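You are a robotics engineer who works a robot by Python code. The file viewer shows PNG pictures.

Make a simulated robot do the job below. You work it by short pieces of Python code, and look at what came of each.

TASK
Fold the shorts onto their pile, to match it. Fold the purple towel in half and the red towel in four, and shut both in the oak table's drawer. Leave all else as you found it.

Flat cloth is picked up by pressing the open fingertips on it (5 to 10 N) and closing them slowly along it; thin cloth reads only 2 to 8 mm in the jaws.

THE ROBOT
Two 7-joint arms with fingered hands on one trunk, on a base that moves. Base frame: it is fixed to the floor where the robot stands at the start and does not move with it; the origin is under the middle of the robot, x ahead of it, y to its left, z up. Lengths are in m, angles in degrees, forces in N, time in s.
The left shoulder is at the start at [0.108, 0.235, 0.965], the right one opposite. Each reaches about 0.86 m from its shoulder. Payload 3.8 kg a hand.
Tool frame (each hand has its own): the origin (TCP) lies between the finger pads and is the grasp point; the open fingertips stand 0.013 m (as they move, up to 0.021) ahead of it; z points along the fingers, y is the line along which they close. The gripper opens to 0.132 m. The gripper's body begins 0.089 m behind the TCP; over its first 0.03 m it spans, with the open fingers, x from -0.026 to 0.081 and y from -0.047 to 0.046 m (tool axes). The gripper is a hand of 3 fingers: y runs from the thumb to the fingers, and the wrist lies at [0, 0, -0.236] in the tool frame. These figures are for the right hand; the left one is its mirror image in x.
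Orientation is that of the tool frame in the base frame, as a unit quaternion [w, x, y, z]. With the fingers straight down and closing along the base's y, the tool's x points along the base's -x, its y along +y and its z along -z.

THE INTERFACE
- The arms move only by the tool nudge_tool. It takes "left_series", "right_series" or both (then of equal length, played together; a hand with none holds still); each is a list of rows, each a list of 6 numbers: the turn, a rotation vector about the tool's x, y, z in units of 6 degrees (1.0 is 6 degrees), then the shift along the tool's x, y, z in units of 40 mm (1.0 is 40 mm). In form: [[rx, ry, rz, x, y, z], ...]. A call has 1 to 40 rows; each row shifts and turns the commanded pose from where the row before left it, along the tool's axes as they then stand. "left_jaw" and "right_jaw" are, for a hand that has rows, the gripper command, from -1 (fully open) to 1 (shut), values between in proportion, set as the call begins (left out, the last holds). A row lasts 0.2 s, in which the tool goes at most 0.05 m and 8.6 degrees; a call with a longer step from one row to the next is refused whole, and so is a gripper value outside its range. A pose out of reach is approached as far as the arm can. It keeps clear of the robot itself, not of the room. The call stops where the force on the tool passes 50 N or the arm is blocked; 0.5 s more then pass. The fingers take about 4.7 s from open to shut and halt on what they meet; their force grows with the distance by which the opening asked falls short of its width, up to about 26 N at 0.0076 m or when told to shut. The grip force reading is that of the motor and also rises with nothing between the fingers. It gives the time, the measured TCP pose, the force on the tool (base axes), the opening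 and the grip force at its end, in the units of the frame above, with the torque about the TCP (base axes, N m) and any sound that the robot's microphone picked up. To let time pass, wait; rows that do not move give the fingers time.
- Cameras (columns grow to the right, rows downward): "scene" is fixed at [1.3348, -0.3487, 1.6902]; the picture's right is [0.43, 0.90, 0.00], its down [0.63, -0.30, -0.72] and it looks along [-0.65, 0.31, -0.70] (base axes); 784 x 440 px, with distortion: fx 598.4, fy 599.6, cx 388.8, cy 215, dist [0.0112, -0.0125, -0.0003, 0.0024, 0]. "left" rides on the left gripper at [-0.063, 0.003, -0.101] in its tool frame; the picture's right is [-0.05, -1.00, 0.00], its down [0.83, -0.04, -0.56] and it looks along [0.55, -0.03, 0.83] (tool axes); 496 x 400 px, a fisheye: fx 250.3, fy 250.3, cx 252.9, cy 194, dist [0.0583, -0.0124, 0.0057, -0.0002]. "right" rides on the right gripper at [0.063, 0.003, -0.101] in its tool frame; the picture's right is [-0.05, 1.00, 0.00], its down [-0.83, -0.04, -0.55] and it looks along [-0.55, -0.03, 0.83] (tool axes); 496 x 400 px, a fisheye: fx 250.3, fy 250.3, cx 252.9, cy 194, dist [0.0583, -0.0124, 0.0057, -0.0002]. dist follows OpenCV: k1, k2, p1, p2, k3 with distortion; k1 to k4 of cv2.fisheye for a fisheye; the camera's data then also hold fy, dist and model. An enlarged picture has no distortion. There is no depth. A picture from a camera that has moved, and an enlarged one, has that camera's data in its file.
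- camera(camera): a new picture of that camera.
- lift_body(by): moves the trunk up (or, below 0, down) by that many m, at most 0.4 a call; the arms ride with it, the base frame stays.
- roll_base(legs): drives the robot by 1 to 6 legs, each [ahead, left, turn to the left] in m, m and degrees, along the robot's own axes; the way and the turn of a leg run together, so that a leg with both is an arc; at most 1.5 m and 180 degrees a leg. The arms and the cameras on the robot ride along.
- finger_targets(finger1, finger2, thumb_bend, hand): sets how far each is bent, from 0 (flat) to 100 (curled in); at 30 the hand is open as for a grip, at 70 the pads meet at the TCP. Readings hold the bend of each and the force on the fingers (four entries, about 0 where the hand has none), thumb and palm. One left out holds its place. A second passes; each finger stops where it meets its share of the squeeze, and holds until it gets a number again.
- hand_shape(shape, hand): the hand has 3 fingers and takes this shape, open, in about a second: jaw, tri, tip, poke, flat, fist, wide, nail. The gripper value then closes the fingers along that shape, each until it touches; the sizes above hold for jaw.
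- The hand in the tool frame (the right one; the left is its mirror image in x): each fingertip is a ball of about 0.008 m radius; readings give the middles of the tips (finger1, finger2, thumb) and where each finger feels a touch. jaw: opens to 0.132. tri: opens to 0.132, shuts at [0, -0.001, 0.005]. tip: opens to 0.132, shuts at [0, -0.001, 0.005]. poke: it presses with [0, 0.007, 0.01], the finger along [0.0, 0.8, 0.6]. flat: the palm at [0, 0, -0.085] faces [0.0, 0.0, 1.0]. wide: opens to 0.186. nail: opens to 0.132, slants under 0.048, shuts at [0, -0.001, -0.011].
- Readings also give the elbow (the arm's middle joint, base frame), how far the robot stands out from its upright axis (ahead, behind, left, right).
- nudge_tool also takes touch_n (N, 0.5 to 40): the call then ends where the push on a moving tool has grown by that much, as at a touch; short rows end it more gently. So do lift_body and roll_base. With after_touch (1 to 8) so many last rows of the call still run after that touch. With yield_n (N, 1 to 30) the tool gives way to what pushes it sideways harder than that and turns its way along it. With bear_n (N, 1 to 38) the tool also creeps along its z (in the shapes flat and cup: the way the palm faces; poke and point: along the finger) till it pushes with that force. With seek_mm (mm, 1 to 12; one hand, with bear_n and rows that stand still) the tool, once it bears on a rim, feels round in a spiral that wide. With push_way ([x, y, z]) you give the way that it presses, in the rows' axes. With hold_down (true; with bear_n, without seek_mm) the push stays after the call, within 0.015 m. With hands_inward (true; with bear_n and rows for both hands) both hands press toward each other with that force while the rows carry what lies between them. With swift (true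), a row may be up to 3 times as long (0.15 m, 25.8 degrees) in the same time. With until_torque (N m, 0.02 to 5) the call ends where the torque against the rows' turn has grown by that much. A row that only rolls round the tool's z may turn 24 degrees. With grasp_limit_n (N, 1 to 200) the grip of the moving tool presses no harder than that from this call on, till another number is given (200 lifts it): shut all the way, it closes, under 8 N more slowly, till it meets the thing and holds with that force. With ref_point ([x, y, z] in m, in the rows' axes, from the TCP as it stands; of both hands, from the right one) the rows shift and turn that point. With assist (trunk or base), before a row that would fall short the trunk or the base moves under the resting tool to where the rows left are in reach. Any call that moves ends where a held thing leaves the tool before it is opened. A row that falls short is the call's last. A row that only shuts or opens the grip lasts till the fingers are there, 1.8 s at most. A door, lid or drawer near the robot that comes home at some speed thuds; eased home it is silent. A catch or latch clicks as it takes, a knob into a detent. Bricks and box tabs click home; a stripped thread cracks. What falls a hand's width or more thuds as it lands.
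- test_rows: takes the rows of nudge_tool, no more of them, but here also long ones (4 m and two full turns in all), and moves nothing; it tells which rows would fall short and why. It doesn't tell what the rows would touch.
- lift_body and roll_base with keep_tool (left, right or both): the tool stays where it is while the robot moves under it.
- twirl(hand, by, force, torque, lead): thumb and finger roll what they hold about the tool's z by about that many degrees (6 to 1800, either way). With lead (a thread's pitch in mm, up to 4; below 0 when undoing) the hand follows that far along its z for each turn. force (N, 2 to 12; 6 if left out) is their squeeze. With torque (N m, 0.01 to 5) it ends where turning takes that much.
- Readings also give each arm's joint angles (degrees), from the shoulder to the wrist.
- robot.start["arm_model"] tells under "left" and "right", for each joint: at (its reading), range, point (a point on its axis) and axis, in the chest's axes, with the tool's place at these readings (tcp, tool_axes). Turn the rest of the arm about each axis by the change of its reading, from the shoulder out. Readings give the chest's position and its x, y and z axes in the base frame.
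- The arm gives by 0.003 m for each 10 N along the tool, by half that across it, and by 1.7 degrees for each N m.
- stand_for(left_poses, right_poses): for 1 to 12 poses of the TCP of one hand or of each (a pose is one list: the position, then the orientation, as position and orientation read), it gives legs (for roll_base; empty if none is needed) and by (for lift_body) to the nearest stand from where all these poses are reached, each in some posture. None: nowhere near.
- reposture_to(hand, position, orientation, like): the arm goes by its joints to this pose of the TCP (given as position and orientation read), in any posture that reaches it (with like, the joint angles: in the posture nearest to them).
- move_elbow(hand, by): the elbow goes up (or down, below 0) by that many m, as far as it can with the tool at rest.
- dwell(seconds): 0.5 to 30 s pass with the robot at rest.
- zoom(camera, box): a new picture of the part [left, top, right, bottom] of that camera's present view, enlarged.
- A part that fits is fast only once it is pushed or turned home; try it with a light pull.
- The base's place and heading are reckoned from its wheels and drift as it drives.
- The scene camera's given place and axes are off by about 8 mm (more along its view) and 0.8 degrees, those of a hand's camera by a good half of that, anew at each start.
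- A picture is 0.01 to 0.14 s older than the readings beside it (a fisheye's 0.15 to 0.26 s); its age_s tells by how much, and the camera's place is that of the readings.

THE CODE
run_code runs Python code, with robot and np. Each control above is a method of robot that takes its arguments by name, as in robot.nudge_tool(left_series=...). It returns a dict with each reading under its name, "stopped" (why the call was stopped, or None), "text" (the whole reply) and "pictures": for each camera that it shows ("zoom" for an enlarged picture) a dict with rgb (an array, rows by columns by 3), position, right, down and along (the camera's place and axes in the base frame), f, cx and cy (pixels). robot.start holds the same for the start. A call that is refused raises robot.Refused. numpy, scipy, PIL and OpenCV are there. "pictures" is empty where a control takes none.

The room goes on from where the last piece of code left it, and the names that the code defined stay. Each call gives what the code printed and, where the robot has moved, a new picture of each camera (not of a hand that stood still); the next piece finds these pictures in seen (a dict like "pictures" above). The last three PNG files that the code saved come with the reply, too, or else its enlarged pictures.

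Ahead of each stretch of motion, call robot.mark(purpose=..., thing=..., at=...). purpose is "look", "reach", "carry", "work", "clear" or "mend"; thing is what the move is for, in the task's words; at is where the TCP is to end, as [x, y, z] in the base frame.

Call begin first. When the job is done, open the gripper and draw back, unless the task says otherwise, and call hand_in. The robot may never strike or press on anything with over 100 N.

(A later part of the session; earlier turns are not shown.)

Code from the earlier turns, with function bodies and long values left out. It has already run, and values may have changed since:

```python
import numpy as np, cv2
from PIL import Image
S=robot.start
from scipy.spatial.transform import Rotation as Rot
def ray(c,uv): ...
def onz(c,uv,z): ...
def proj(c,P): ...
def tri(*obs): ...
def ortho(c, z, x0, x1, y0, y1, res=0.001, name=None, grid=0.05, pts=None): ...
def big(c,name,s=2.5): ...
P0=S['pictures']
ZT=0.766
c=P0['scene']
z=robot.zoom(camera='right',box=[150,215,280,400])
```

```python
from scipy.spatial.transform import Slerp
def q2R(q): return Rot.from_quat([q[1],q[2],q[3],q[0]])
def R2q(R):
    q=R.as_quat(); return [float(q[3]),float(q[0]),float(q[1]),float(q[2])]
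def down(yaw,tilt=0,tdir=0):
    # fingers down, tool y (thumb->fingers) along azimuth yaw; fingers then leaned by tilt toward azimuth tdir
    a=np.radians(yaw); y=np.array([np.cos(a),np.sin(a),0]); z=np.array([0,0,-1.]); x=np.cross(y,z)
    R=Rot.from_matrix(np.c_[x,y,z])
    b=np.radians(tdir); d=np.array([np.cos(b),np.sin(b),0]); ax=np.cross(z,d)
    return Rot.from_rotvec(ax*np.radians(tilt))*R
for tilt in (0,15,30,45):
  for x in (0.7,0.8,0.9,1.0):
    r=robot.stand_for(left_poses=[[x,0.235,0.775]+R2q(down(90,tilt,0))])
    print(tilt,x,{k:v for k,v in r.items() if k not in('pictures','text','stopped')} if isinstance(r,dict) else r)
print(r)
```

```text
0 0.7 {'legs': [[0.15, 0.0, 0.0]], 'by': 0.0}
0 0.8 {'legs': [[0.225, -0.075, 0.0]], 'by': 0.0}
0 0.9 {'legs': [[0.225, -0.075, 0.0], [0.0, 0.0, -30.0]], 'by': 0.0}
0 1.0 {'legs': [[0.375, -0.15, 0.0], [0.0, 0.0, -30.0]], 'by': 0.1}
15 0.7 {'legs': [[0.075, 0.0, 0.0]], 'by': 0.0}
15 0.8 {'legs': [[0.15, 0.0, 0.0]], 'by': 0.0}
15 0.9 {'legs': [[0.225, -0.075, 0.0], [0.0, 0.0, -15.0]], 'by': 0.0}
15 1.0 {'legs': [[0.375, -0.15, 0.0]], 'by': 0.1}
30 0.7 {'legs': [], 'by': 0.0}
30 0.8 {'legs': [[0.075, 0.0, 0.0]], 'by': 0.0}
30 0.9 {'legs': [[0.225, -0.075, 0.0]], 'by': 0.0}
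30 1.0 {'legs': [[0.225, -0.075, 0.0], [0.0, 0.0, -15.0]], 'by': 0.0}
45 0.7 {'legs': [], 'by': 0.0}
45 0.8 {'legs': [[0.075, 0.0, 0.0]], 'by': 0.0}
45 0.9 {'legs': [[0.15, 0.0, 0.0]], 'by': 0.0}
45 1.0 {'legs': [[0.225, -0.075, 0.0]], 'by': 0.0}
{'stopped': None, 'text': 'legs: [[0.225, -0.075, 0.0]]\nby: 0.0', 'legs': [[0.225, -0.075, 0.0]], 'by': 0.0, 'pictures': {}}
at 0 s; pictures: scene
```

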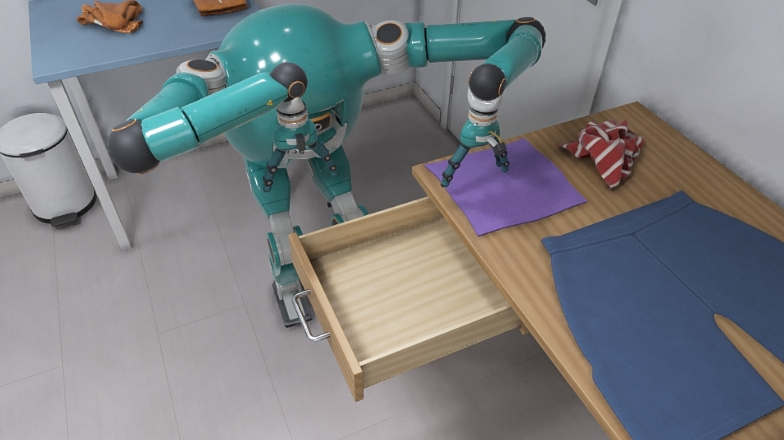

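```python
from scipy.optimize import least_squares
AM=S['arm_model']
def fk(h,q,st=None):
    m=AM[h]; R=np.eye(3); t=np.zeros(3); pts=[]
    for i in range(7):
        p=np.array(m['point'][i]); a=np.array(m['axis'][i]); a=a/np.linalg.norm(a)
        pts.append(R@p+t)
        Ri=Rot.from_rotvec(a*np.radians(q[i]-m['at'][i])).as_matrix()
        t=R@(p-Ri@p)+t; R=R@Ri
    tcp=R@np.array(m['tcp'])+t; Rt=R@np.array(m['tool_axes']).T
    st=st or CUR
    C=np.array(st['chest axes']).T; c=np.array(st['chest position'])
    return C@tcp+c, Rot.from_matrix(C@Rt), np.array(pts)@C.T+c
CUR=dict(S)
for h in('left','right'):
    p,R,pts=fk(h,S[h+'_joint angles']); print(p.round(3),np.round(R2q(R),3),pts.round(3))
def ik(h,p,R,q0,st=None,elbow=None,w=0.002,marg=4):
    rg=np.array(AM[h]['range'])
    def f(q):
        a,b,pts=fk(h,q,st)
        e=[(a-p)*10,(b*R.inv()).as_rotvec()*2,np.radians(q-q0)*w]
        if elbow is not None: e.append((pts[3]-elbow)*0.05)
        return np.concatenate(e)
    s=least_squares(f,np.clip(q0,rg[:,0]+marg+.1,rg[:,1]-marg-.1),bounds=(rg[:,0]+marg,rg[:,1]-marg))
    a,b,pts=fk(h,s.x,st)
    return s.x.round(1),round(float(np.linalg.norm(a-p)),4),round(float(np.degrees((b*R.inv()).magnitude())),1),pts[3].round(3)
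def pose(h): return np.array(CUR[h+'_position']),q2R(CUR[h+'_orientation'])
def upd(r,show=True):
    for k,v in r.items():
        if k not in('pictures','text'): CUR[k]=v
    if show: rep(r)
    return r
def rep(r):
    s='t %.1f stopped=%s base=%s chest=%s'%(r.get('time',0),r.get('stopped'),r.get('robot x, y, heading'),r.get('chest position'))
    for h in('left','right'):
        if h+'_position' in r:
            s+='\n %s p=%s F=%s w=%s g=%s q=%s el=%s'%(h[0],r[h+'_position'],r[h+'_wrist_force'],r[h+'_grip_width'],r[h+'_grasp_force'],r[h+'_joint angles'],r[h+'_elbow'])
    known=[k for k in S.keys()]
    ex={k:v for k,v in r.items() if k not in known}
    if ex: s+='\n extra %s'%ex
    print(s)
def rows_from(p0,R0,poses):
    rows=[]
    for p,R in poses:
        rv=np.degrees((R0.inv()*R).as_rotvec())/6; sh=R0.inv().apply(np.array(p)-p0)/0.04
        rows.append([float(v) for v in np.r_[rv,sh]]); p0=np.array(p);R0=R
    return rows
def seg(p0,R0,p1,R1,n):
    sl=Slerp([0,1],Rot.concatenate([R0,R1]))
    return [(p0+(np.array(p1)-p0)*k/n,sl(k/n)) for k in range(1,n+1)]
def plan(way,step=0.04,ang=7.5,n=None):
    # way: {hand:[(p,R),...]} same number of waypoints for both hands
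    out={h:[] for h in way}; cur={h:pose(h) for h in way}
    K=len(list(way.values())[0])
    for k in range(K):
        st=step[k] if np.ndim(step) else step
        m=1
        for h in way:
            p,R=way[h][k]; m=max(m,int(np.ceil(np.linalg.norm(np.array(p)-cur[h][0])/st-1e-6)),int(np.ceil(np.degrees((cur[h][1].inv()*R).magnitude())/ang-1e-6)))
        if n: m=max(m,n[k] if np.ndim(n) else n)
        for h in way:
            p,R=way[h][k]; out[h]+=seg(cur[h][0],cur[h][1],p,R,m); cur[h]=(np.array(p,float),R)
    return {h+'_series':rows_from(*pose(h),out[h]) for h in way}
def test(way,**k):
    r=robot.test_rows(**plan(way,**k)); print(r['text']); return r
def go(way,step=0.04,ang=7.5,n=None,hold=0,**kw):
    a=plan(way,step,ang,n)
    for k in a: a[k]+=[[0]*6]*hold
    N=len(list(a.values())[0])
    for i in range(0,N,40):
        r=robot.nudge_tool(**{k:v[i:i+40] for k,v in a.items()},**kw); upd(r,show=(i+40>=N or bool(r['stopped'])))
        if r['stopped']: break
    return r
def jaw(w): return float(np.clip(1-2*w/0.132,-1,1))
for h,yaw,y in(('left',180,0.17),('left',0,0.17),('left',90,.17),('right',90,-0.17)):
    for el in ([0.2,np.sign(y)*0.35,0.7],):
        print(h,yaw,ik(h,np.array([0.45,y,1.0]),down(yaw,35,0),np.array(S[h+'_joint angles']),elbow=np.array(el)))
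test({'left':[([0.45,0.17,1.0],down(180,35,0))],'right':[([0.45,-0.17,1.0],down(90,35,0))]})
```

```text
[0.472 0.275 0.82 ] [-0.001 -0.002  1.    -0.001] [[0.078 0.174 0.955]
 [0.108 0.235 0.965]
 [0.153 0.32  0.977]
 [0.283 0.503 1.012]
 [0.36  0.442 1.031]
 [0.473 0.276 1.056]
 [0.473 0.276 1.001]]
[ 0.361 -0.097  0.857] [0.005 0.    1.    0.001] [[ 0.078 -0.174  0.955]
 [ 0.109 -0.233  0.972]
 [ 0.186 -0.288  0.992]
 [ 0.381 -0.392  1.048]
 [ 0.392 -0.296  1.07 ]
 [ 0.359 -0.098  1.093]
 [ 0.36  -0.097  1.038]]
left 180 (array([130.8,  75.3, -42. , 131.8, -84.6, 111. ,  85. ]), 0.0, 0.0, array([0.333, 0.443, 1.073]))
left 0 (array([130.8,  75.3, -42. , 131.8, -84.6, 111. , -95. ]), 0.0, 0.0, array([0.333, 0.443, 1.073]))
left 90 (array([130.8,  75.3, -42. , 131.8, -84.6, 111. ,  -5. ]), 0.0, 0.0, array([0.333, 0.443, 1.073]))
right 90 (array([ 130.9,   75.2,  -42.1,  131.8,   95.4, -111. ,   -4.9]), 0.0, 0.0, array([ 0.334, -0.443,  1.074]))
every row is in reach
left fingertips at the last pose, as now bent (base frame): [[0.392, 0.182, 0.953], [0.392, 0.158, 0.953], [0.514, 0.17, 1.04]]
right fingertips at the last pose, as now bent (base frame): [[0.443, -0.096, 0.989], [0.463, -0.096, 1.003], [0.452, -0.245, 0.997]]
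at 0 s; pictures: scene
```

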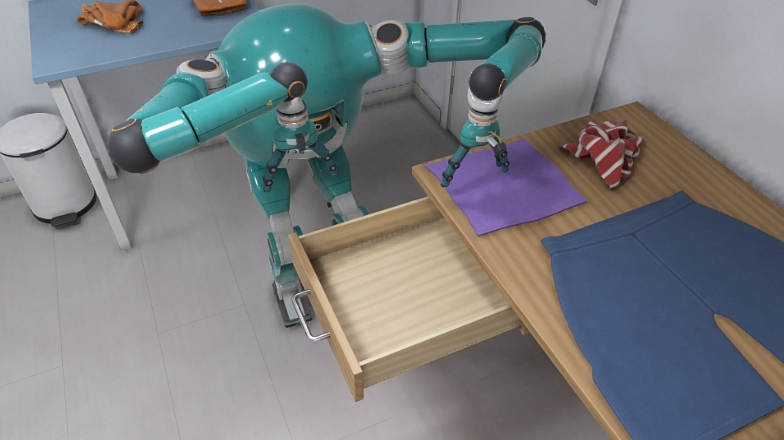

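```python
robot.mark(purpose='reach',thing='shorts',at=[0.47,0.17,0.98])
r=go({'left':[([0.47,0.17,0.98],down(90,35,0))],'right':[([0.47,-0.15,0.98],down(90,35,0))]})
print(r['text'])
P1=r['pictures']; print(P1.keys())
```

```text
t 1.5 stopped=None base=[-0.0008, -0.0, -0.1] chest=[0.0614, 0.0, 0.9664]
 l p=[0.4701, 0.1698, 0.9803] F=[0.2, -0.3, 0.2] w=0.1319 g=0.0 q=[131.8, 78.1, -49.7, 131.9, -88.3, 104.3, -7.0] el=[0.3238, 0.4519, 1.0749]
 r p=[0.4702, -0.1498, 0.9809] F=[-0.3, 0.0, -0.1] w=0.1319 g=0.0 q=[136.7, 74.9, -55.2, 130.7, 91.8, -103.5, -4.2] el=[0.333, -0.4359, 1.0888]
 extra {"left joints allow a turn about the tool's z of": [160.0, -180.0], "right joints allow a turn about the tool's z of": [170.0, -160.0]}
time: 1.5
left_position: [0.4701, 0.1698, 0.9803]
left_orientation: [0.303, 0.0, 0.953, -0.001]
left_wrist_force: [0.2, -0.3, 0.2]
left_ft_torque: [0.05, 0.04, 0.02]
left_grip_width: 0.1319
left_grasp_force: 0.0
left_shape: jaw
left_bend: [30.0, 30.0, 30.0]
left_finger forces: [0.1, 0.0, 0.1, 0.1, 0.0, 0.1]
left_fingertips: [[-0.0121, 0.074, 0.0053], [0.0127, 0.0739, 0.0054], [-0.0004, -0.0747, 0.0046]]
left_joint angles: [131.8, 78.1, -49.7, 131.9, -88.3, 104.3, -7.0]
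left_elbow: [0.3238, 0.4519, 1.0749]
right_position: [0.4702, -0.1498, 0.9809]
right_orientation: [0.3, 0.0, 0.954, -0.001]
right_wrist_force: [-0.3, 0.0, -0.1]
right_ft_torque: [0.03, -0.01, 0.0]
right_grip_width: 0.1319
right_grasp_force: 0.0
right_shape: jaw
right_bend: [30.0, 30.0, 30.0]
right_finger forces: [0.1, 0.0, 0.0, 0.1, 0.0, 0.1]
right_fingertips: [[0.0112, 0.0741, 0.0042], [-0.012, 0.0744, 0.0049], [0.0004, -0.0752, 0.0042]]
right_joint angles: [136.7, 74.9, -55.2, 130.7, 91.8, -103.5, -4.2]
right_elbow: [0.333, -0.4359, 1.0888]
left joints allow a turn about the tool's z of: [160.0, -180.0]
right joints allow a turn about the tool's z of: [170.0, -160.0]
trunk travel left (down, up): [-0.262, 0.22]
robot x, y, heading: [-0.0008, -0.0, -0.1]
stands out: [0.49, 0.3, 0.52, 0.51]
chest position: [0.0614, 0.0, 0.9664]
chest axes: [[0.8222, 0.0, -0.5691], [-0.0001, 1.0, -0.0001], [0.5691, 0.0001, 0.8222]]
dict_keys([])
at 2 s; pictures: scene, right, left
```

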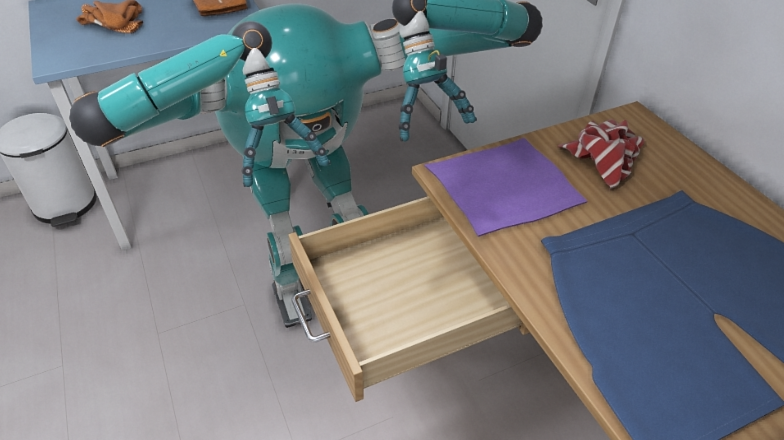

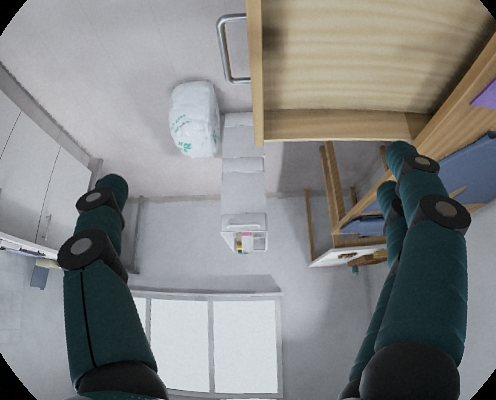

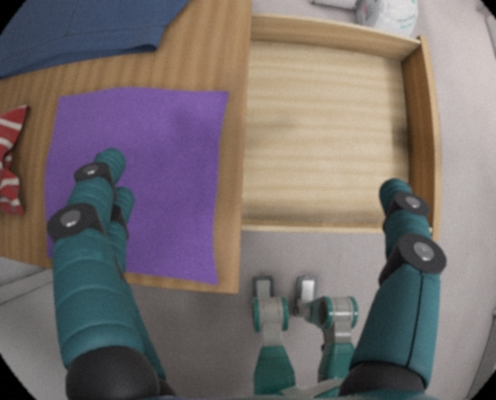

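```python
P1=dict(seen)
def zoom(cam,box,name=None,flip=False,s=2):
    z=robot.zoom(camera=cam,box=list(box))['pictures']['zoom']
    if name:
        im=z['rgb'][::-1,::-1] if flip else z['rgb']
        Image.fromarray(im).resize((int(im.shape[1]*s),int(im.shape[0]*s)),Image.LANCZOS).save(name)
    return z
z1=zoom('right',[320,195,400,275],'z1.png',True)
z2=zoom('right',[160,70,340,270],'z2.png',True)
big(P1['right'],'r.png')
```

```text
at 2 s; pictures: z1.png, z2.png, r.png
```

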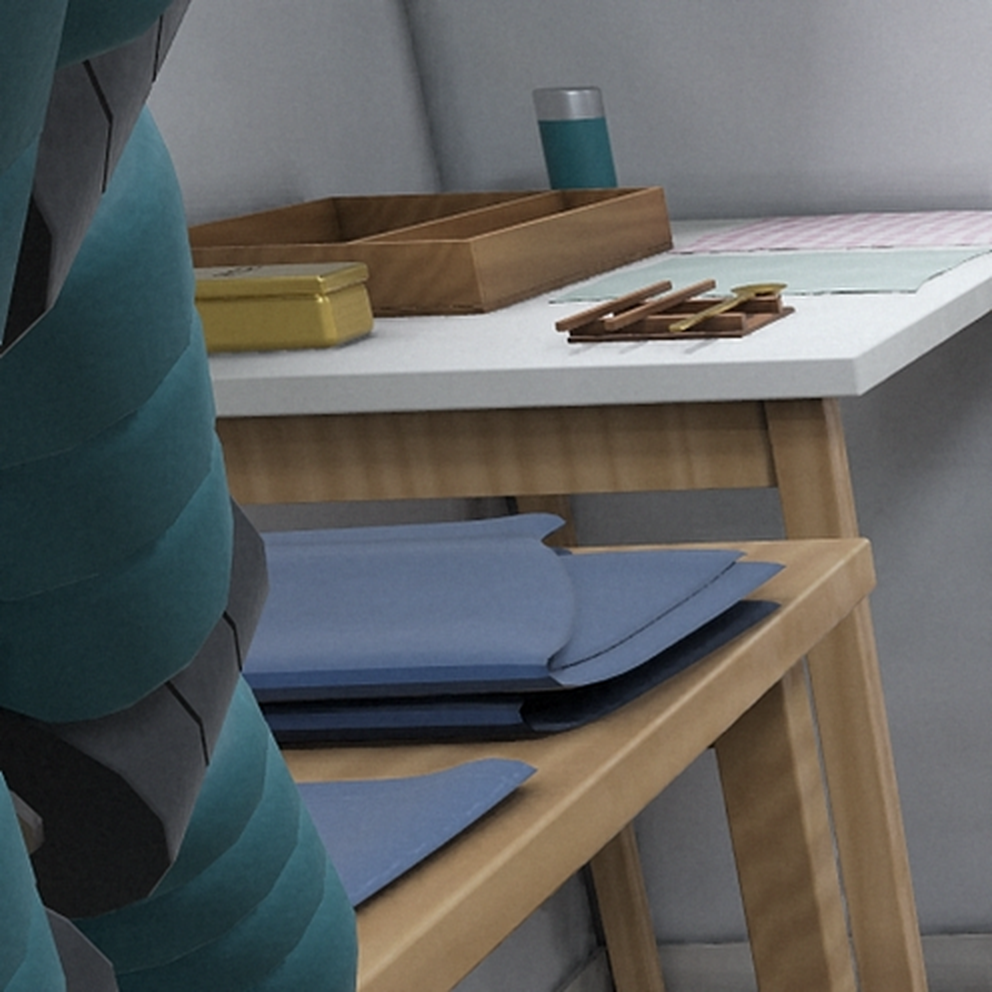

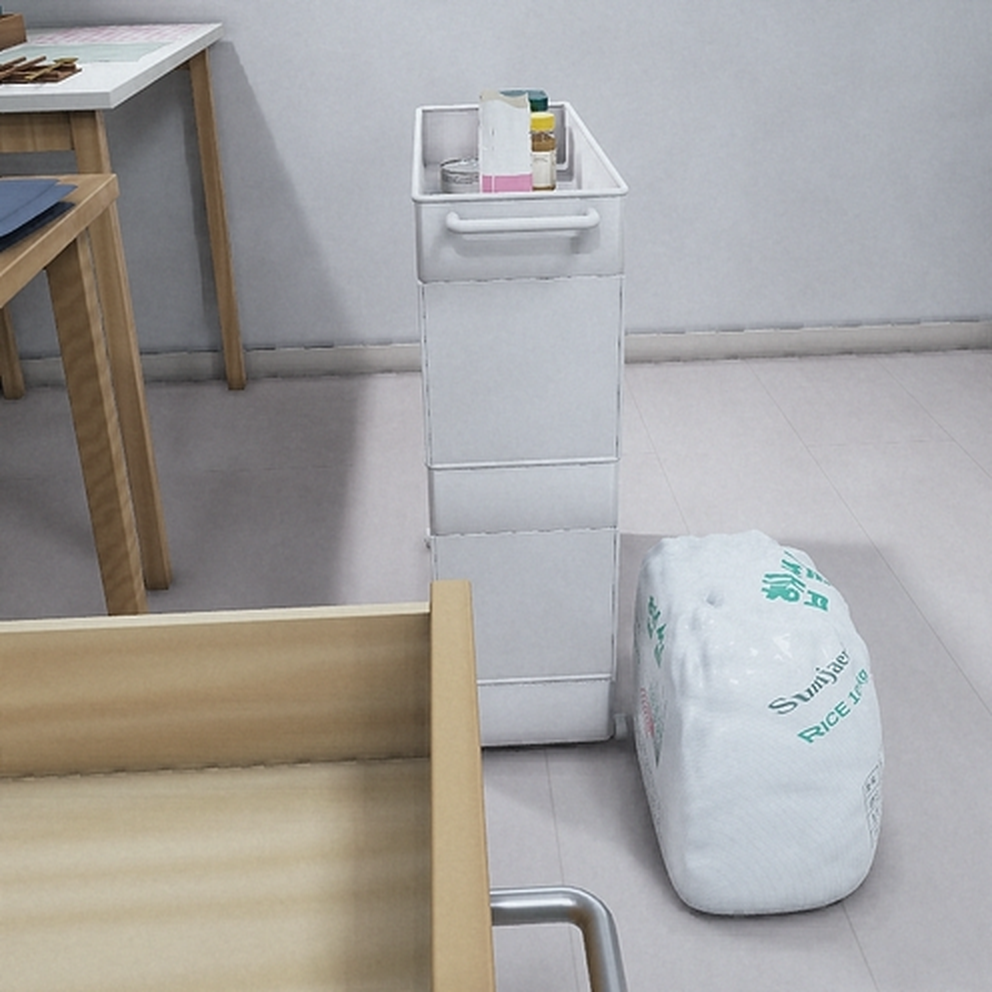

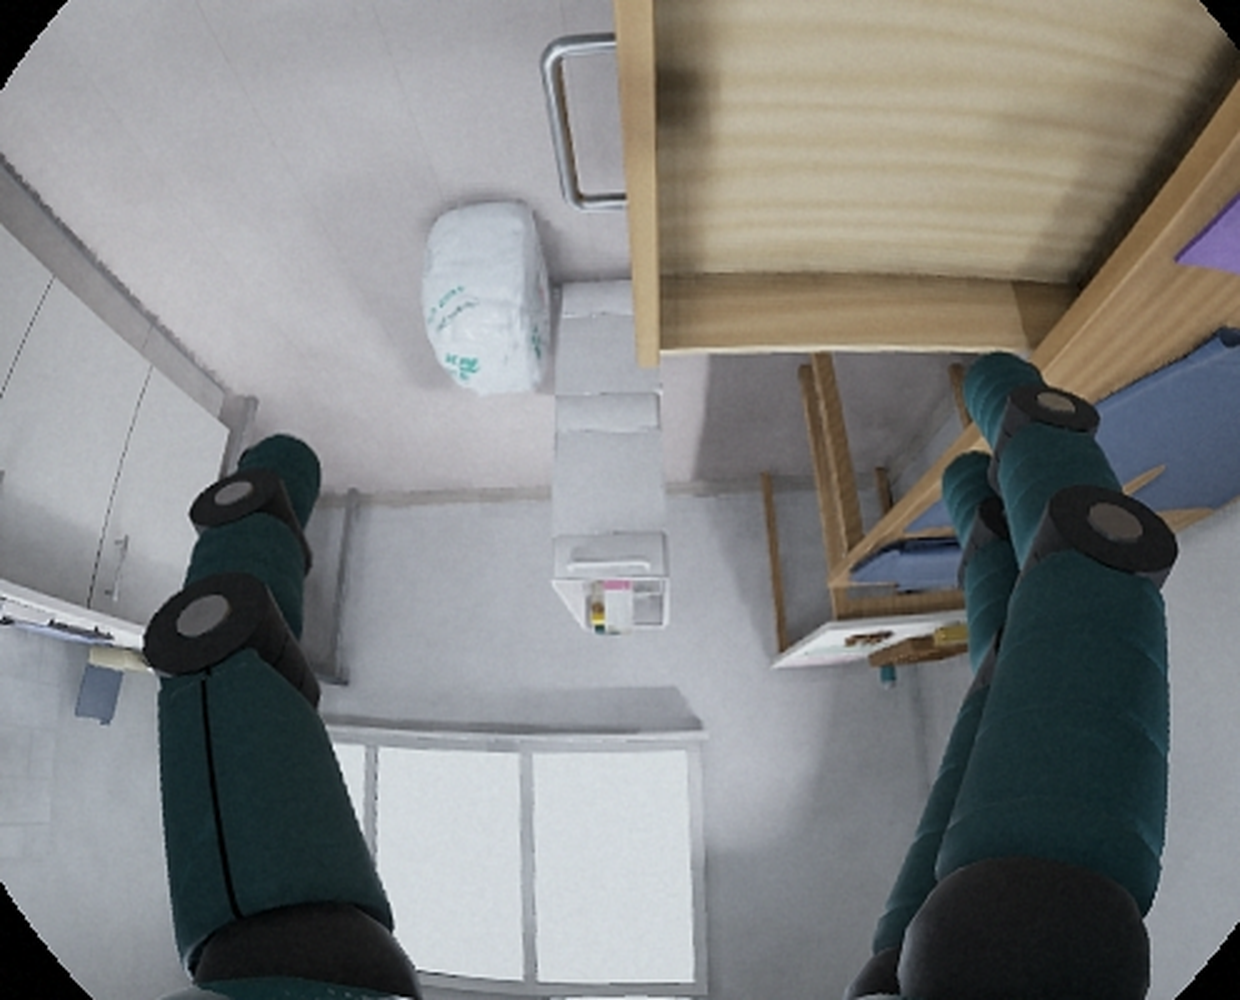

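```python
def zf(u,v,s=2,W=496,H=496): return (W-1-(u+.5)/s+.5,H-1-(v+.5)/s+.5)
print('trolley bottom',onz(z2,[zf(612,742),zf(485,748)],0.04))
print('bag',onz(z2,[zf(700,912),zf(790,912),zf(860,890),zf(665,880)],0))
for zz in(0.75,0.8,0.85): print('trolley top',zz,onz(z2,[zf(413,198),zf(627,192)],zz))
print('table corner',onz(z1,[zf(868,540)],ZT), 'hem corner',onz(z1,[zf(535,770)],ZT))
print('pile',onz(z1,[zf(545,738),zf(780,605),zf(290,745)],ZT+.003))
print('pile top',onz(z1,[zf(555,680),zf(785,565),zf(565,520)],ZT+.035))
print('purple corners',tri((P1['scene'],(478.5,235.5)),(P1['left'],(229,92))),tri((P1['scene'],(425,164)),(P1['left'],(219,285))),tri((P1['scene'],(586.5,202)),(P1['left'],(59,97))))
print('table corner',tri((P1['scene'],(412,166.5)),(P1['left'],(239,293))))
ortho(P1['left'],0.0,-0.5,0.5,-0.5,0.5,0.001,'o1.png',grid=0.1)
zs=zoom('scene',[190,0,400,340],'z1.png',s=1.5)
zl=zoom('left',[230,260,380,400],'z2.png')
```

```text
trolley bottom [[ 1.52493362 -0.3405841   0.04      ]
 [ 1.52572896 -0.17698197  0.04      ]]
bag [[ 1.28970734 -0.40320776  0.        ]
 [ 1.28308116 -0.50182619  0.        ]
 [ 1.30759429 -0.58887674  0.        ]
 [ 1.33658207 -0.37344759  0.        ]]
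trolley top 0.75 [[ 1.56497857 -0.11830021  0.75      ]
 [ 1.55703264 -0.3499279   0.75      ]]
trolley top 0.8 [[ 1.34800946 -0.12330918  0.8       ]
 [ 1.34149523 -0.31320215  0.8       ]]
trolley top 0.85 [[ 1.13104035 -0.12831815  0.85      ]
 [ 1.12595781 -0.27647641  0.85      ]]
table corner [[1.6710154  0.22638703 0.766     ]] hem corner [[1.26263579 0.24489126 0.766     ]]
pile [[1.29567685 0.25301033 0.769     ]
 [1.51122712 0.2257051  0.769     ]
 [1.29922093 0.35109601 0.769     ]]
pile top [[1.25851419 0.22939766 0.801     ]
 [1.44714854 0.20007802 0.801     ]
 [1.56955781 0.3399222  0.801     ]]
purple corners (array([0.6137, 0.2021, 0.7677]), [0.0003, 0.0003]) (array([0.3498, 0.2069, 0.7683]), [0.0048, 0.0048]) (array([0.6202, 0.4889, 0.7618]), [0.0048, 0.0048])
table corner (array([0.3369, 0.1789, 0.7613]), [0.0045, 0.0045])
at 2 s; pictures: o1.png, z1.png, z2.png
```

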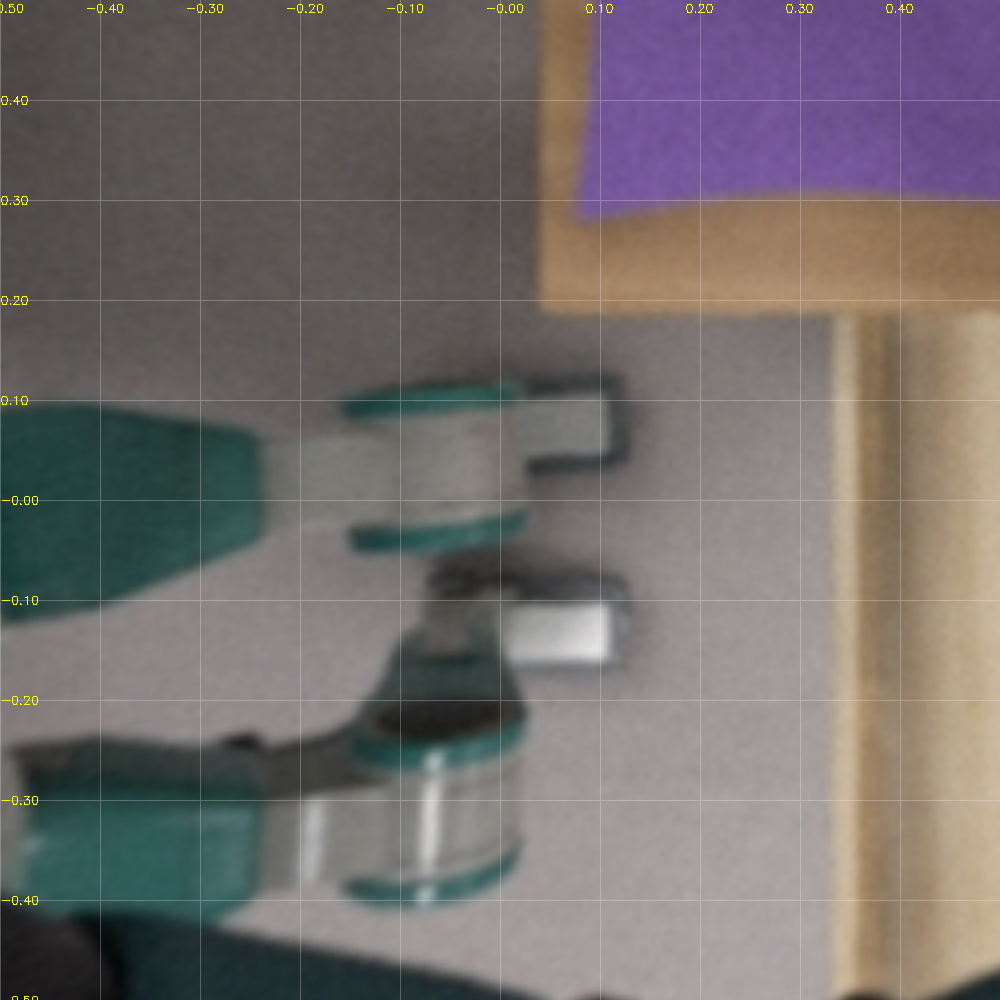

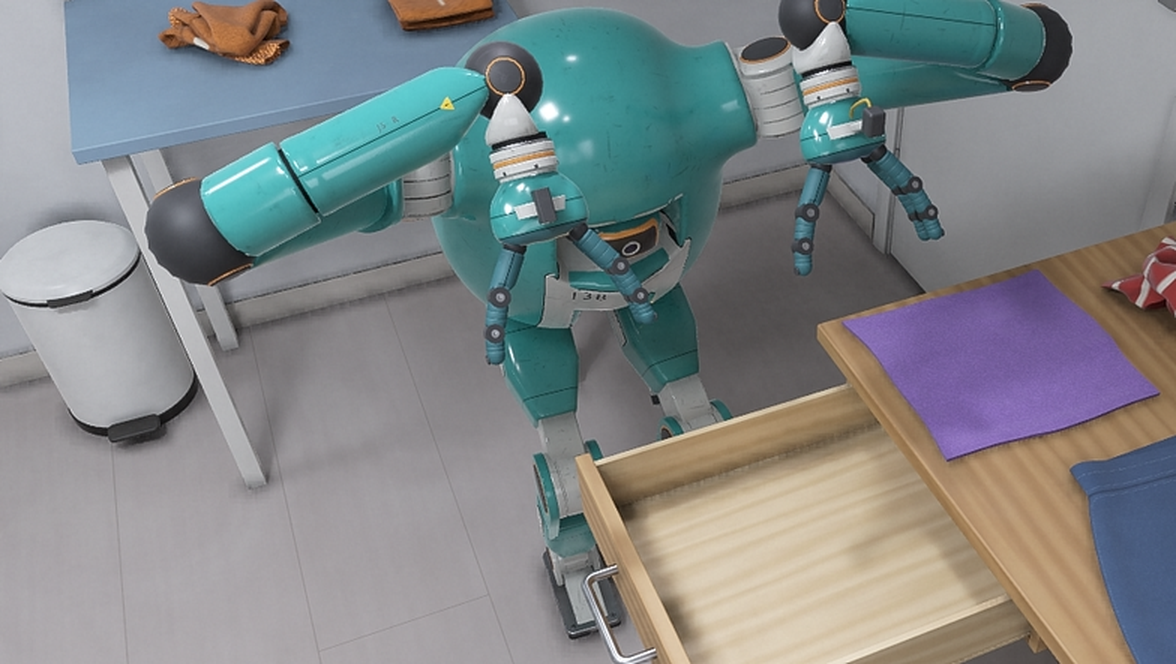

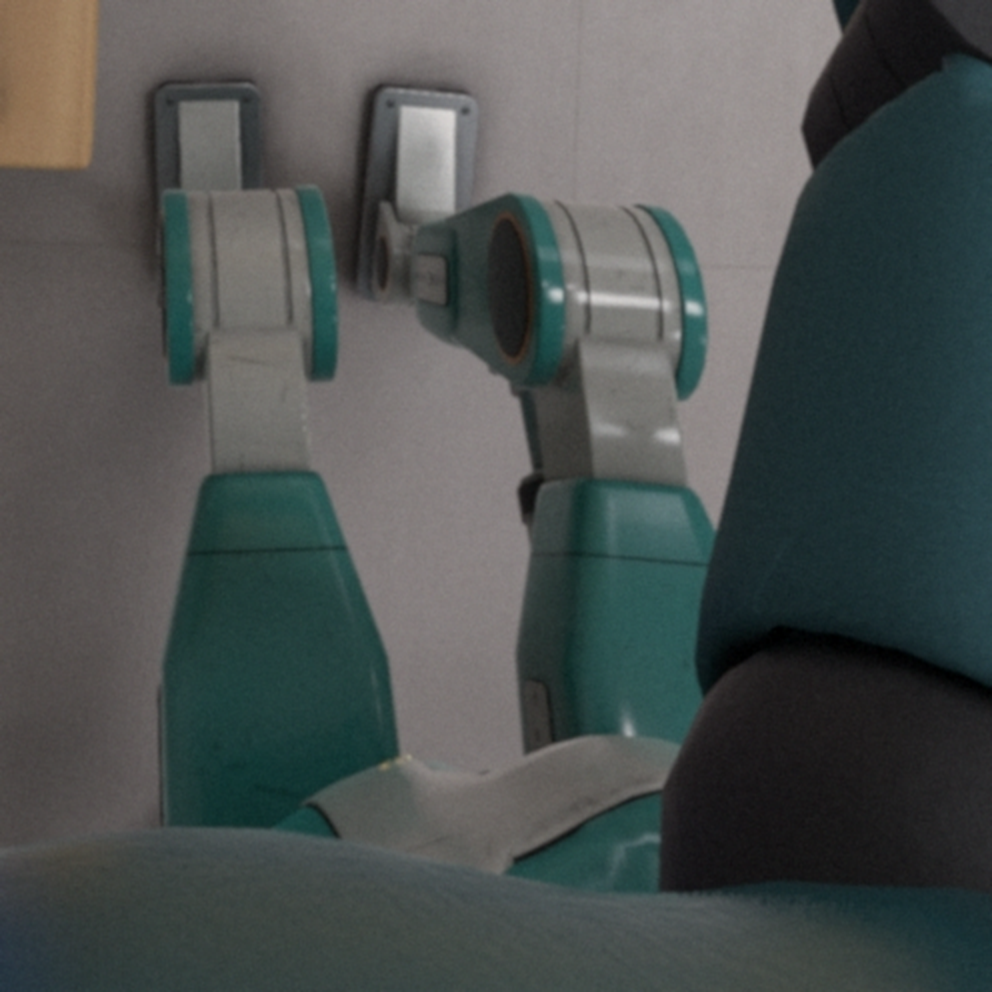

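```python
c=P1['right']
print(c['position'],z1['position'],z1['f'],z1['cx'],z1['cy'])
print(onz(z1,[zf(868,540),zf(600,745),zf(360,950)],ZT))
ortho(P1['right'],ZT,0.4,1.8,-0.3,0.9,0.0012,'o1.png',grid=0.1)
ortho(P1['left'],ZT,0.1,1.1,-0.3,0.9,0.0012,'o2.png',grid=0.1)
zb=zoom('left',[260,350,340,400],'z2.png')
```

```text
[ 0.3608 -0.1461  1.0275] [ 0.3608 -0.1461  1.0275] 1239.7 -339.3 15.5
[[1.6710154  0.22638703 0.766     ]
 [1.29358028 0.23193959 0.766     ]
 [1.07540876 0.22635835 0.766     ]]
at 2 s; pictures: o1.png, o2.png, z2.png
```

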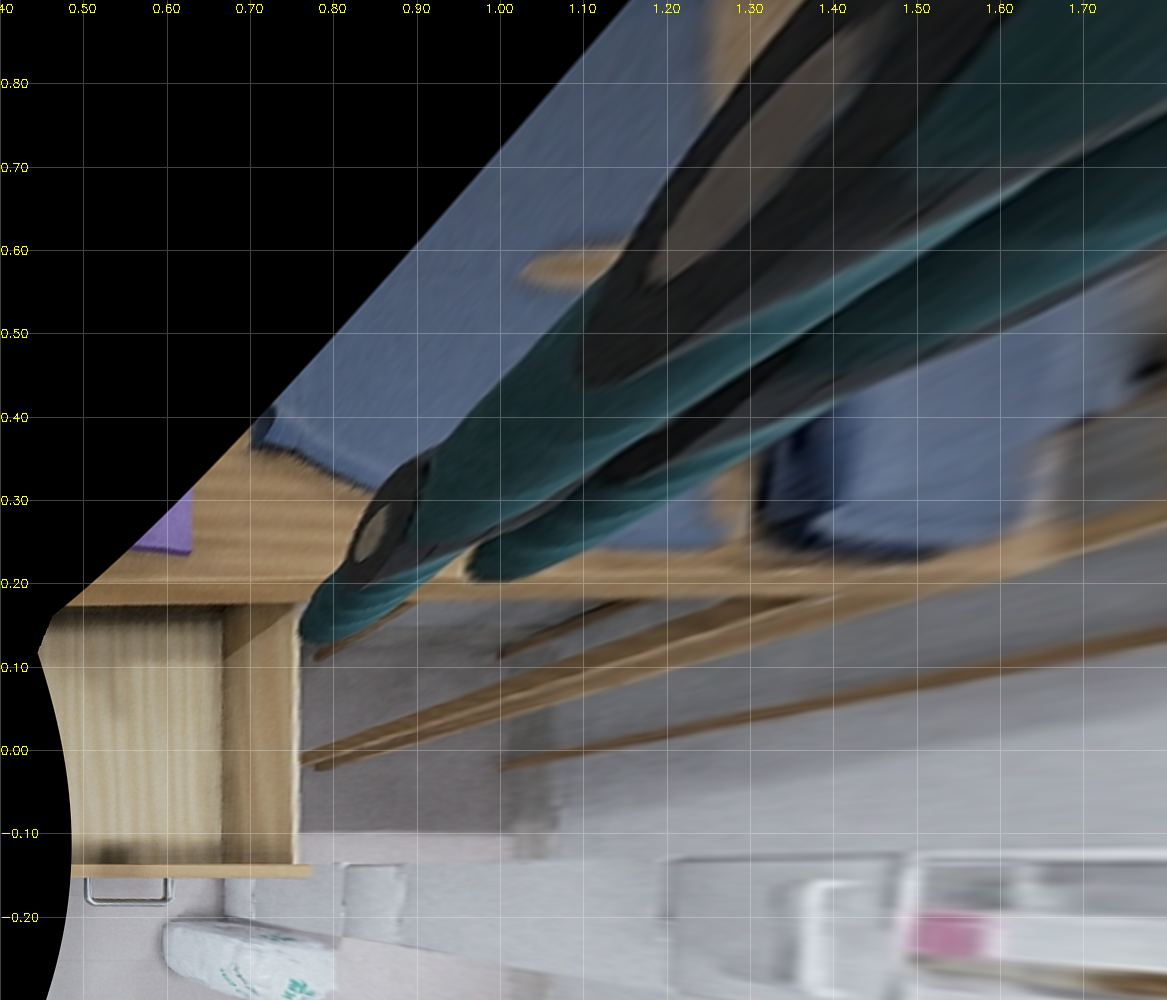

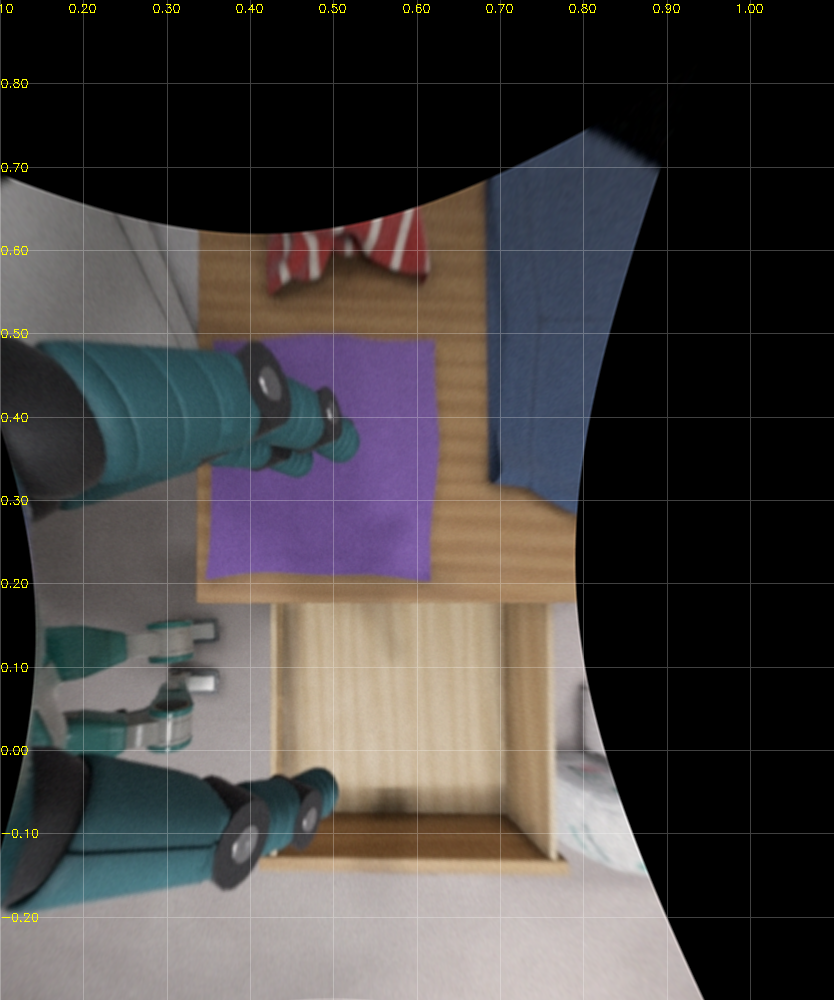

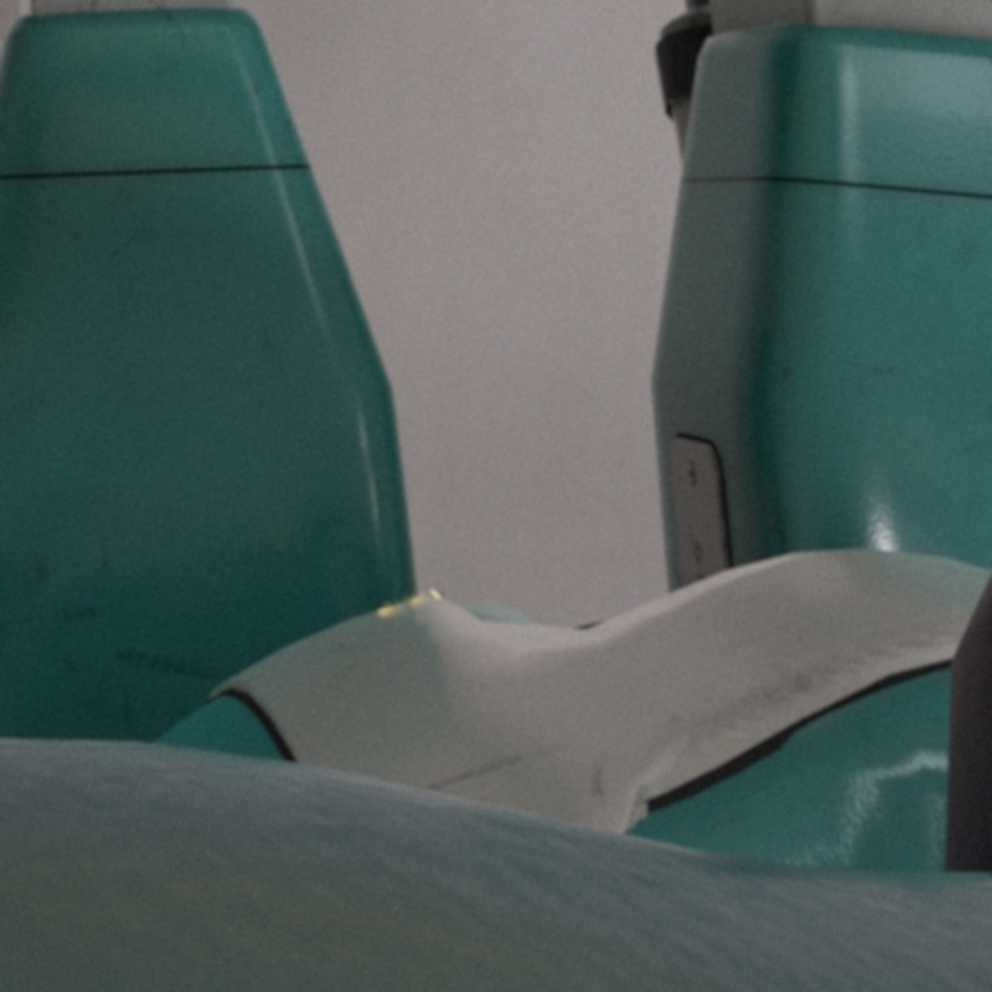

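```python
def crop_sheet(items,name,half=14,S_=260):
    # items: (label,cam name,(u,v)) -> zoom pictures with 1-unit ticks
    out=[];zs=[]
    for lab,cam,(u,v) in items:
        W,H=(784,440) if cam=='scene' else (496,400)
        z=robot.zoom(camera=cam,box=[max(0,u-half),max(0,v-half),min(W,u+half),min(H,v+half)])['pictures']['zoom']
        zs.append(z); im=z['rgb']; h,w=im.shape[:2]
        c=robot.camera(camera=cam)['pictures'][cam]
        uv=proj(z,c['position']+ray(c,(u,v))[0])[0]
        k=1.0; x0=int(uv[0]-S_/2); y0=int(uv[1]-S_/2)
        pad=cv2.copyMakeBorder(im,S_,S_,S_,S_,cv2.BORDER_CONSTANT)
        t=pad[y0+S_:y0+2*S_,x0+S_:x0+2*S_].copy(); z['off']=(x0,y0)
        cv2.putText(t,lab,(3,14),0,0.5,(255,255,0),1); out.append(t)
    while len(out)%5: out.append(np.zeros_like(out[0]))
    Image.fromarray(np.vstack([np.hstack(out[i:i+5]) for i in range(0,len(out),5)])).save(name)
    for i,z in enumerate(zs): z['tile']=((i%5)*S_,(i//5)*S_)
    return zs
def tp(z,u,v): return (u-z['tile'][0]+z['off'][0],v-z['tile'][1]+z['off'][1])
pts={'A':(0.35,0.207,.768),'B':(0.614,0.202,.768),'C':(0.62,0.489,.768),'D':(0.34,0.179,.766),'F':(0.795,-0.157,.738),'G':(0.408,-0.155,.735),'E':(0.977,0.5,.77)}
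items=[]
for cam,ks in(('scene','ABCDFGE'),('left','ABCDF'),('right','BFE')):
    for k in ks:
        uv=proj(P1[cam],pts[k])[0]; items.append((cam+k,cam,(int(uv[0]),int(uv[1]))))
for nm,i,h in(('Rt',2,'right'),('Rf',0,'right'),('Lt',2,'left'),('Lf',1,'left')):
    p,R=pose(h); w=p+R.apply(CUR[h+'_fingertips'][i]); uv=proj(P1['scene'],w)[0]; items.append((nm,'scene',(int(uv[0]),int(uv[1])))); pts[nm]=w; print(nm,uv)
Z=crop_sheet(items,'c.png',half=22)
print([ (it[0],it[2]) for it in items])
```

```text
Rt [249.1980584 177.1949809]
Rf [324.21108969 155.46812044]
Lt [406.10083526 132.86882639]
Lf [467.72229584 115.2841804 ]
[('sceneA', (423, 163)), ('sceneB', (478, 235)), ('sceneC', (588, 198)), ('sceneD', (410, 165)), ('sceneF', (357, 374)), ('sceneG', (289, 234)), ('sceneE', (715, 312)), ('leftA', (216, 282)), ('leftB', (228, 91)), ('leftC', (59, 96)), ('leftD', (236, 289)), ('leftF', (419, 39)), ('rightB', (460, 97)), ('rightF', (252, 140)), ('rightE', (459, 181)), ('Rt', (249, 177)), ('Rf', (324, 155)), ('Lt', (406, 132)), ('Lf', (467, 115))]
at 2 s; pictures: c.png
```

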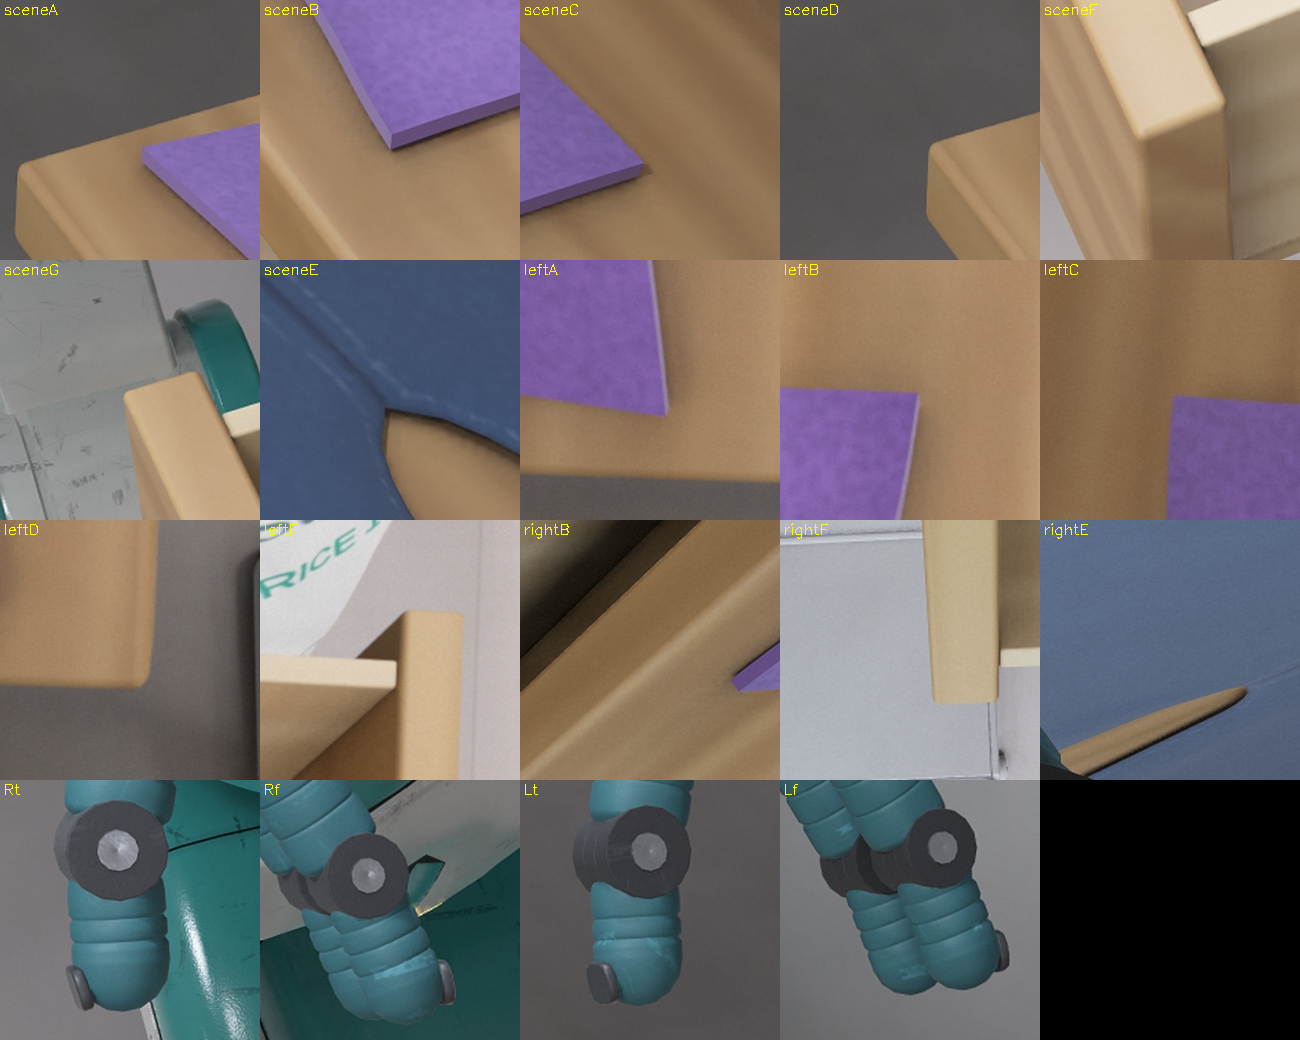

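```python
picks={'sceneA':(144,148),'sceneB':(392,135),'sceneC':(643,162),'sceneD':(932,146),'sceneF':(1141,135),'sceneG':(126,394),'sceneE':(386,408),
'leftA':(665,415),'leftB':(917,394),'leftC':(1174,396),'leftD':(143,686),'leftF':(462,614),'rightB':(738,690),'rightF':(934,701),'rightE':(1247,691),
'Rt':(120,965),'Rf':(366,980),'Lt':(637,961),'Lf':(906,956)}
OBS=[]
for it,z in zip(items,Z):
    lab,cam,_=it; d=ray(z,tp(z,*picks[lab]))[0]
    key=lab if lab in('Rt','Rf','Lt','Lf') else lab[-1]
    OBS.append((cam,key,P1[cam],d,0.0015))
for cam,key,uv,s in(('left','A',(313.3,275.6),.004),('left','D',(333,279),.005),('right','G',(200,163.5),.004),('right','F',(237,340),.004)):
    OBS.append((cam,key,P0[cam],ray(P0[cam],uv)[0],s))
keys=list('ABCDEFG')
def corr(c,x):
    M=np.array([c['right'],c['down'],c['along']]).T
    return np.array(c['position'])+M@x[3:6], M@Rot.from_rotvec(x[:3]).as_matrix()@np.linalg.inv(M)
def res(x):
    X={'scene':x[:6],'left':x[6:12],'right':x[12:18]}; Pp=dict(zip(keys,x[18:].reshape(-1,3))); Pp.update({k:pts[k] for k in('Rt','Rf','Lt','Lf')})
    e=[]
    for cam,key,c,d,s in OBS:
        o,Rm=corr(c,X[cam]); v=Pp[key]-o; v/=np.linalg.norm(v)
        e.append(np.cross(Rm@d,v)/(s if len(key)==1 else 0.003))
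    e.append(x[:3]/np.radians(.5));e.append(x[3:6]/.007)
    for k in(6,12): e.append(x[k:k+3]/np.radians(.45));e.append(x[k+3:k+6]/.004)
    e.append(np.array([Pp['A'][2]-Pp['B'][2],Pp['C'][2]-Pp['B'][2],Pp['E'][2]-Pp['B'][2],Pp['D'][2]+.006-Pp['B'][2],Pp['F'][2]-Pp['G'][2]])/.0015)
    return np.concatenate(e)
x0=np.r_[np.zeros(18),np.concatenate([pts[k] for k in keys])]
s=least_squares(res,x0); x=s.x
print(s.cost,np.abs(s.fun).max())
for i,k in enumerate(('scene','left','right')): print(k,np.degrees(x[6*i:6*i+3]).round(2),x[6*i+3:6*i+6].round(4))
for k,p in zip(keys,x[18:].reshape(-1,3)): print(k,p.round(4))
print(np.linalg.norm(s.fun[:3*len(OBS)].reshape(-1,3),axis=1).round(1))
CAL={'scene':x[:6],'left':x[6:12],'right':x[12:18]}
```

```text
23.081372857170987 2.195908686204588
scene [ 0.5   0.   -0.43] [ 0.0027 -0.0011 -0.0085]
left [-0.99 -0.89  0.27] [-0.0048 -0.0011 -0.0046]
right [ 0.54 -0.67 -0.26] [ 0.001  -0.0044 -0.0044]
A [0.3419 0.2154 0.776 ]
B [0.6067 0.2106 0.7765]
C [0.6146 0.4958 0.7767]
D [0.3288 0.1884 0.7702]
E [0.97   0.5119 0.7765]
F [ 0.7893 -0.157   0.7437]
G [ 0.396  -0.1523  0.7424]
[0.6 0.5 0.9 0.8 1.1 1.2 0.8 0.7 0.1 0.3 0.9 0.2 0.2 1.  0.6 0.6 1.3 1.4
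 1.6 1.1 2.  0.5 1.9]
at 2 s; pictures: none, as the robot has not moved
```

```python
ZT=0.771
def fix(c,cam):
    c=dict(c); o,Rm=corr(c,CAL[cam]); c['position']=o
    for k in('right','down','along'): c[k]=Rm@np.array(c[k])
    return c
def cam(n): return fix(robot.camera(camera=n)['pictures'][n],n)
def zoomc(n,box,name=None,flip=False,s=2): return fix(zoom(n,box,name,flip,s),n)
SC1=fix(P1['scene'],'scene')
ZS0=zoomc('scene',[520,180,784,440])
robot.mark(purpose='reach',thing='shorts',at=[1.07,-0.04,0.98])
r=upd(robot.roll_base(legs=[[0.25,-0.68,0],[0.62,0,40]]))
```

```text
t 11.2 stopped=None base=[0.8551, -0.4606, 39.9] chest=[0.9061, -0.4225, 0.9664]
 l p=[1.1111, -0.0303, 0.9803] F=[-0.3, -0.1, 0.2] w=0.1319 g=0.0 q=[131.7, 78.1, -49.6, 131.9, -88.2, 104.3, -7.1] el=[0.8179, 0.0939, 1.074]
 r p=[1.3157, -0.2759, 0.9809] F=[0.3, -0.1, 0.1] w=0.1319 g=0.1 q=[136.7, 74.9, -55.2, 130.7, 91.9, -103.5, -4.1] el=[1.3939, -0.5822, 1.0888]
at 11 s; pictures: scene, right, left, 078_zoom.png
```

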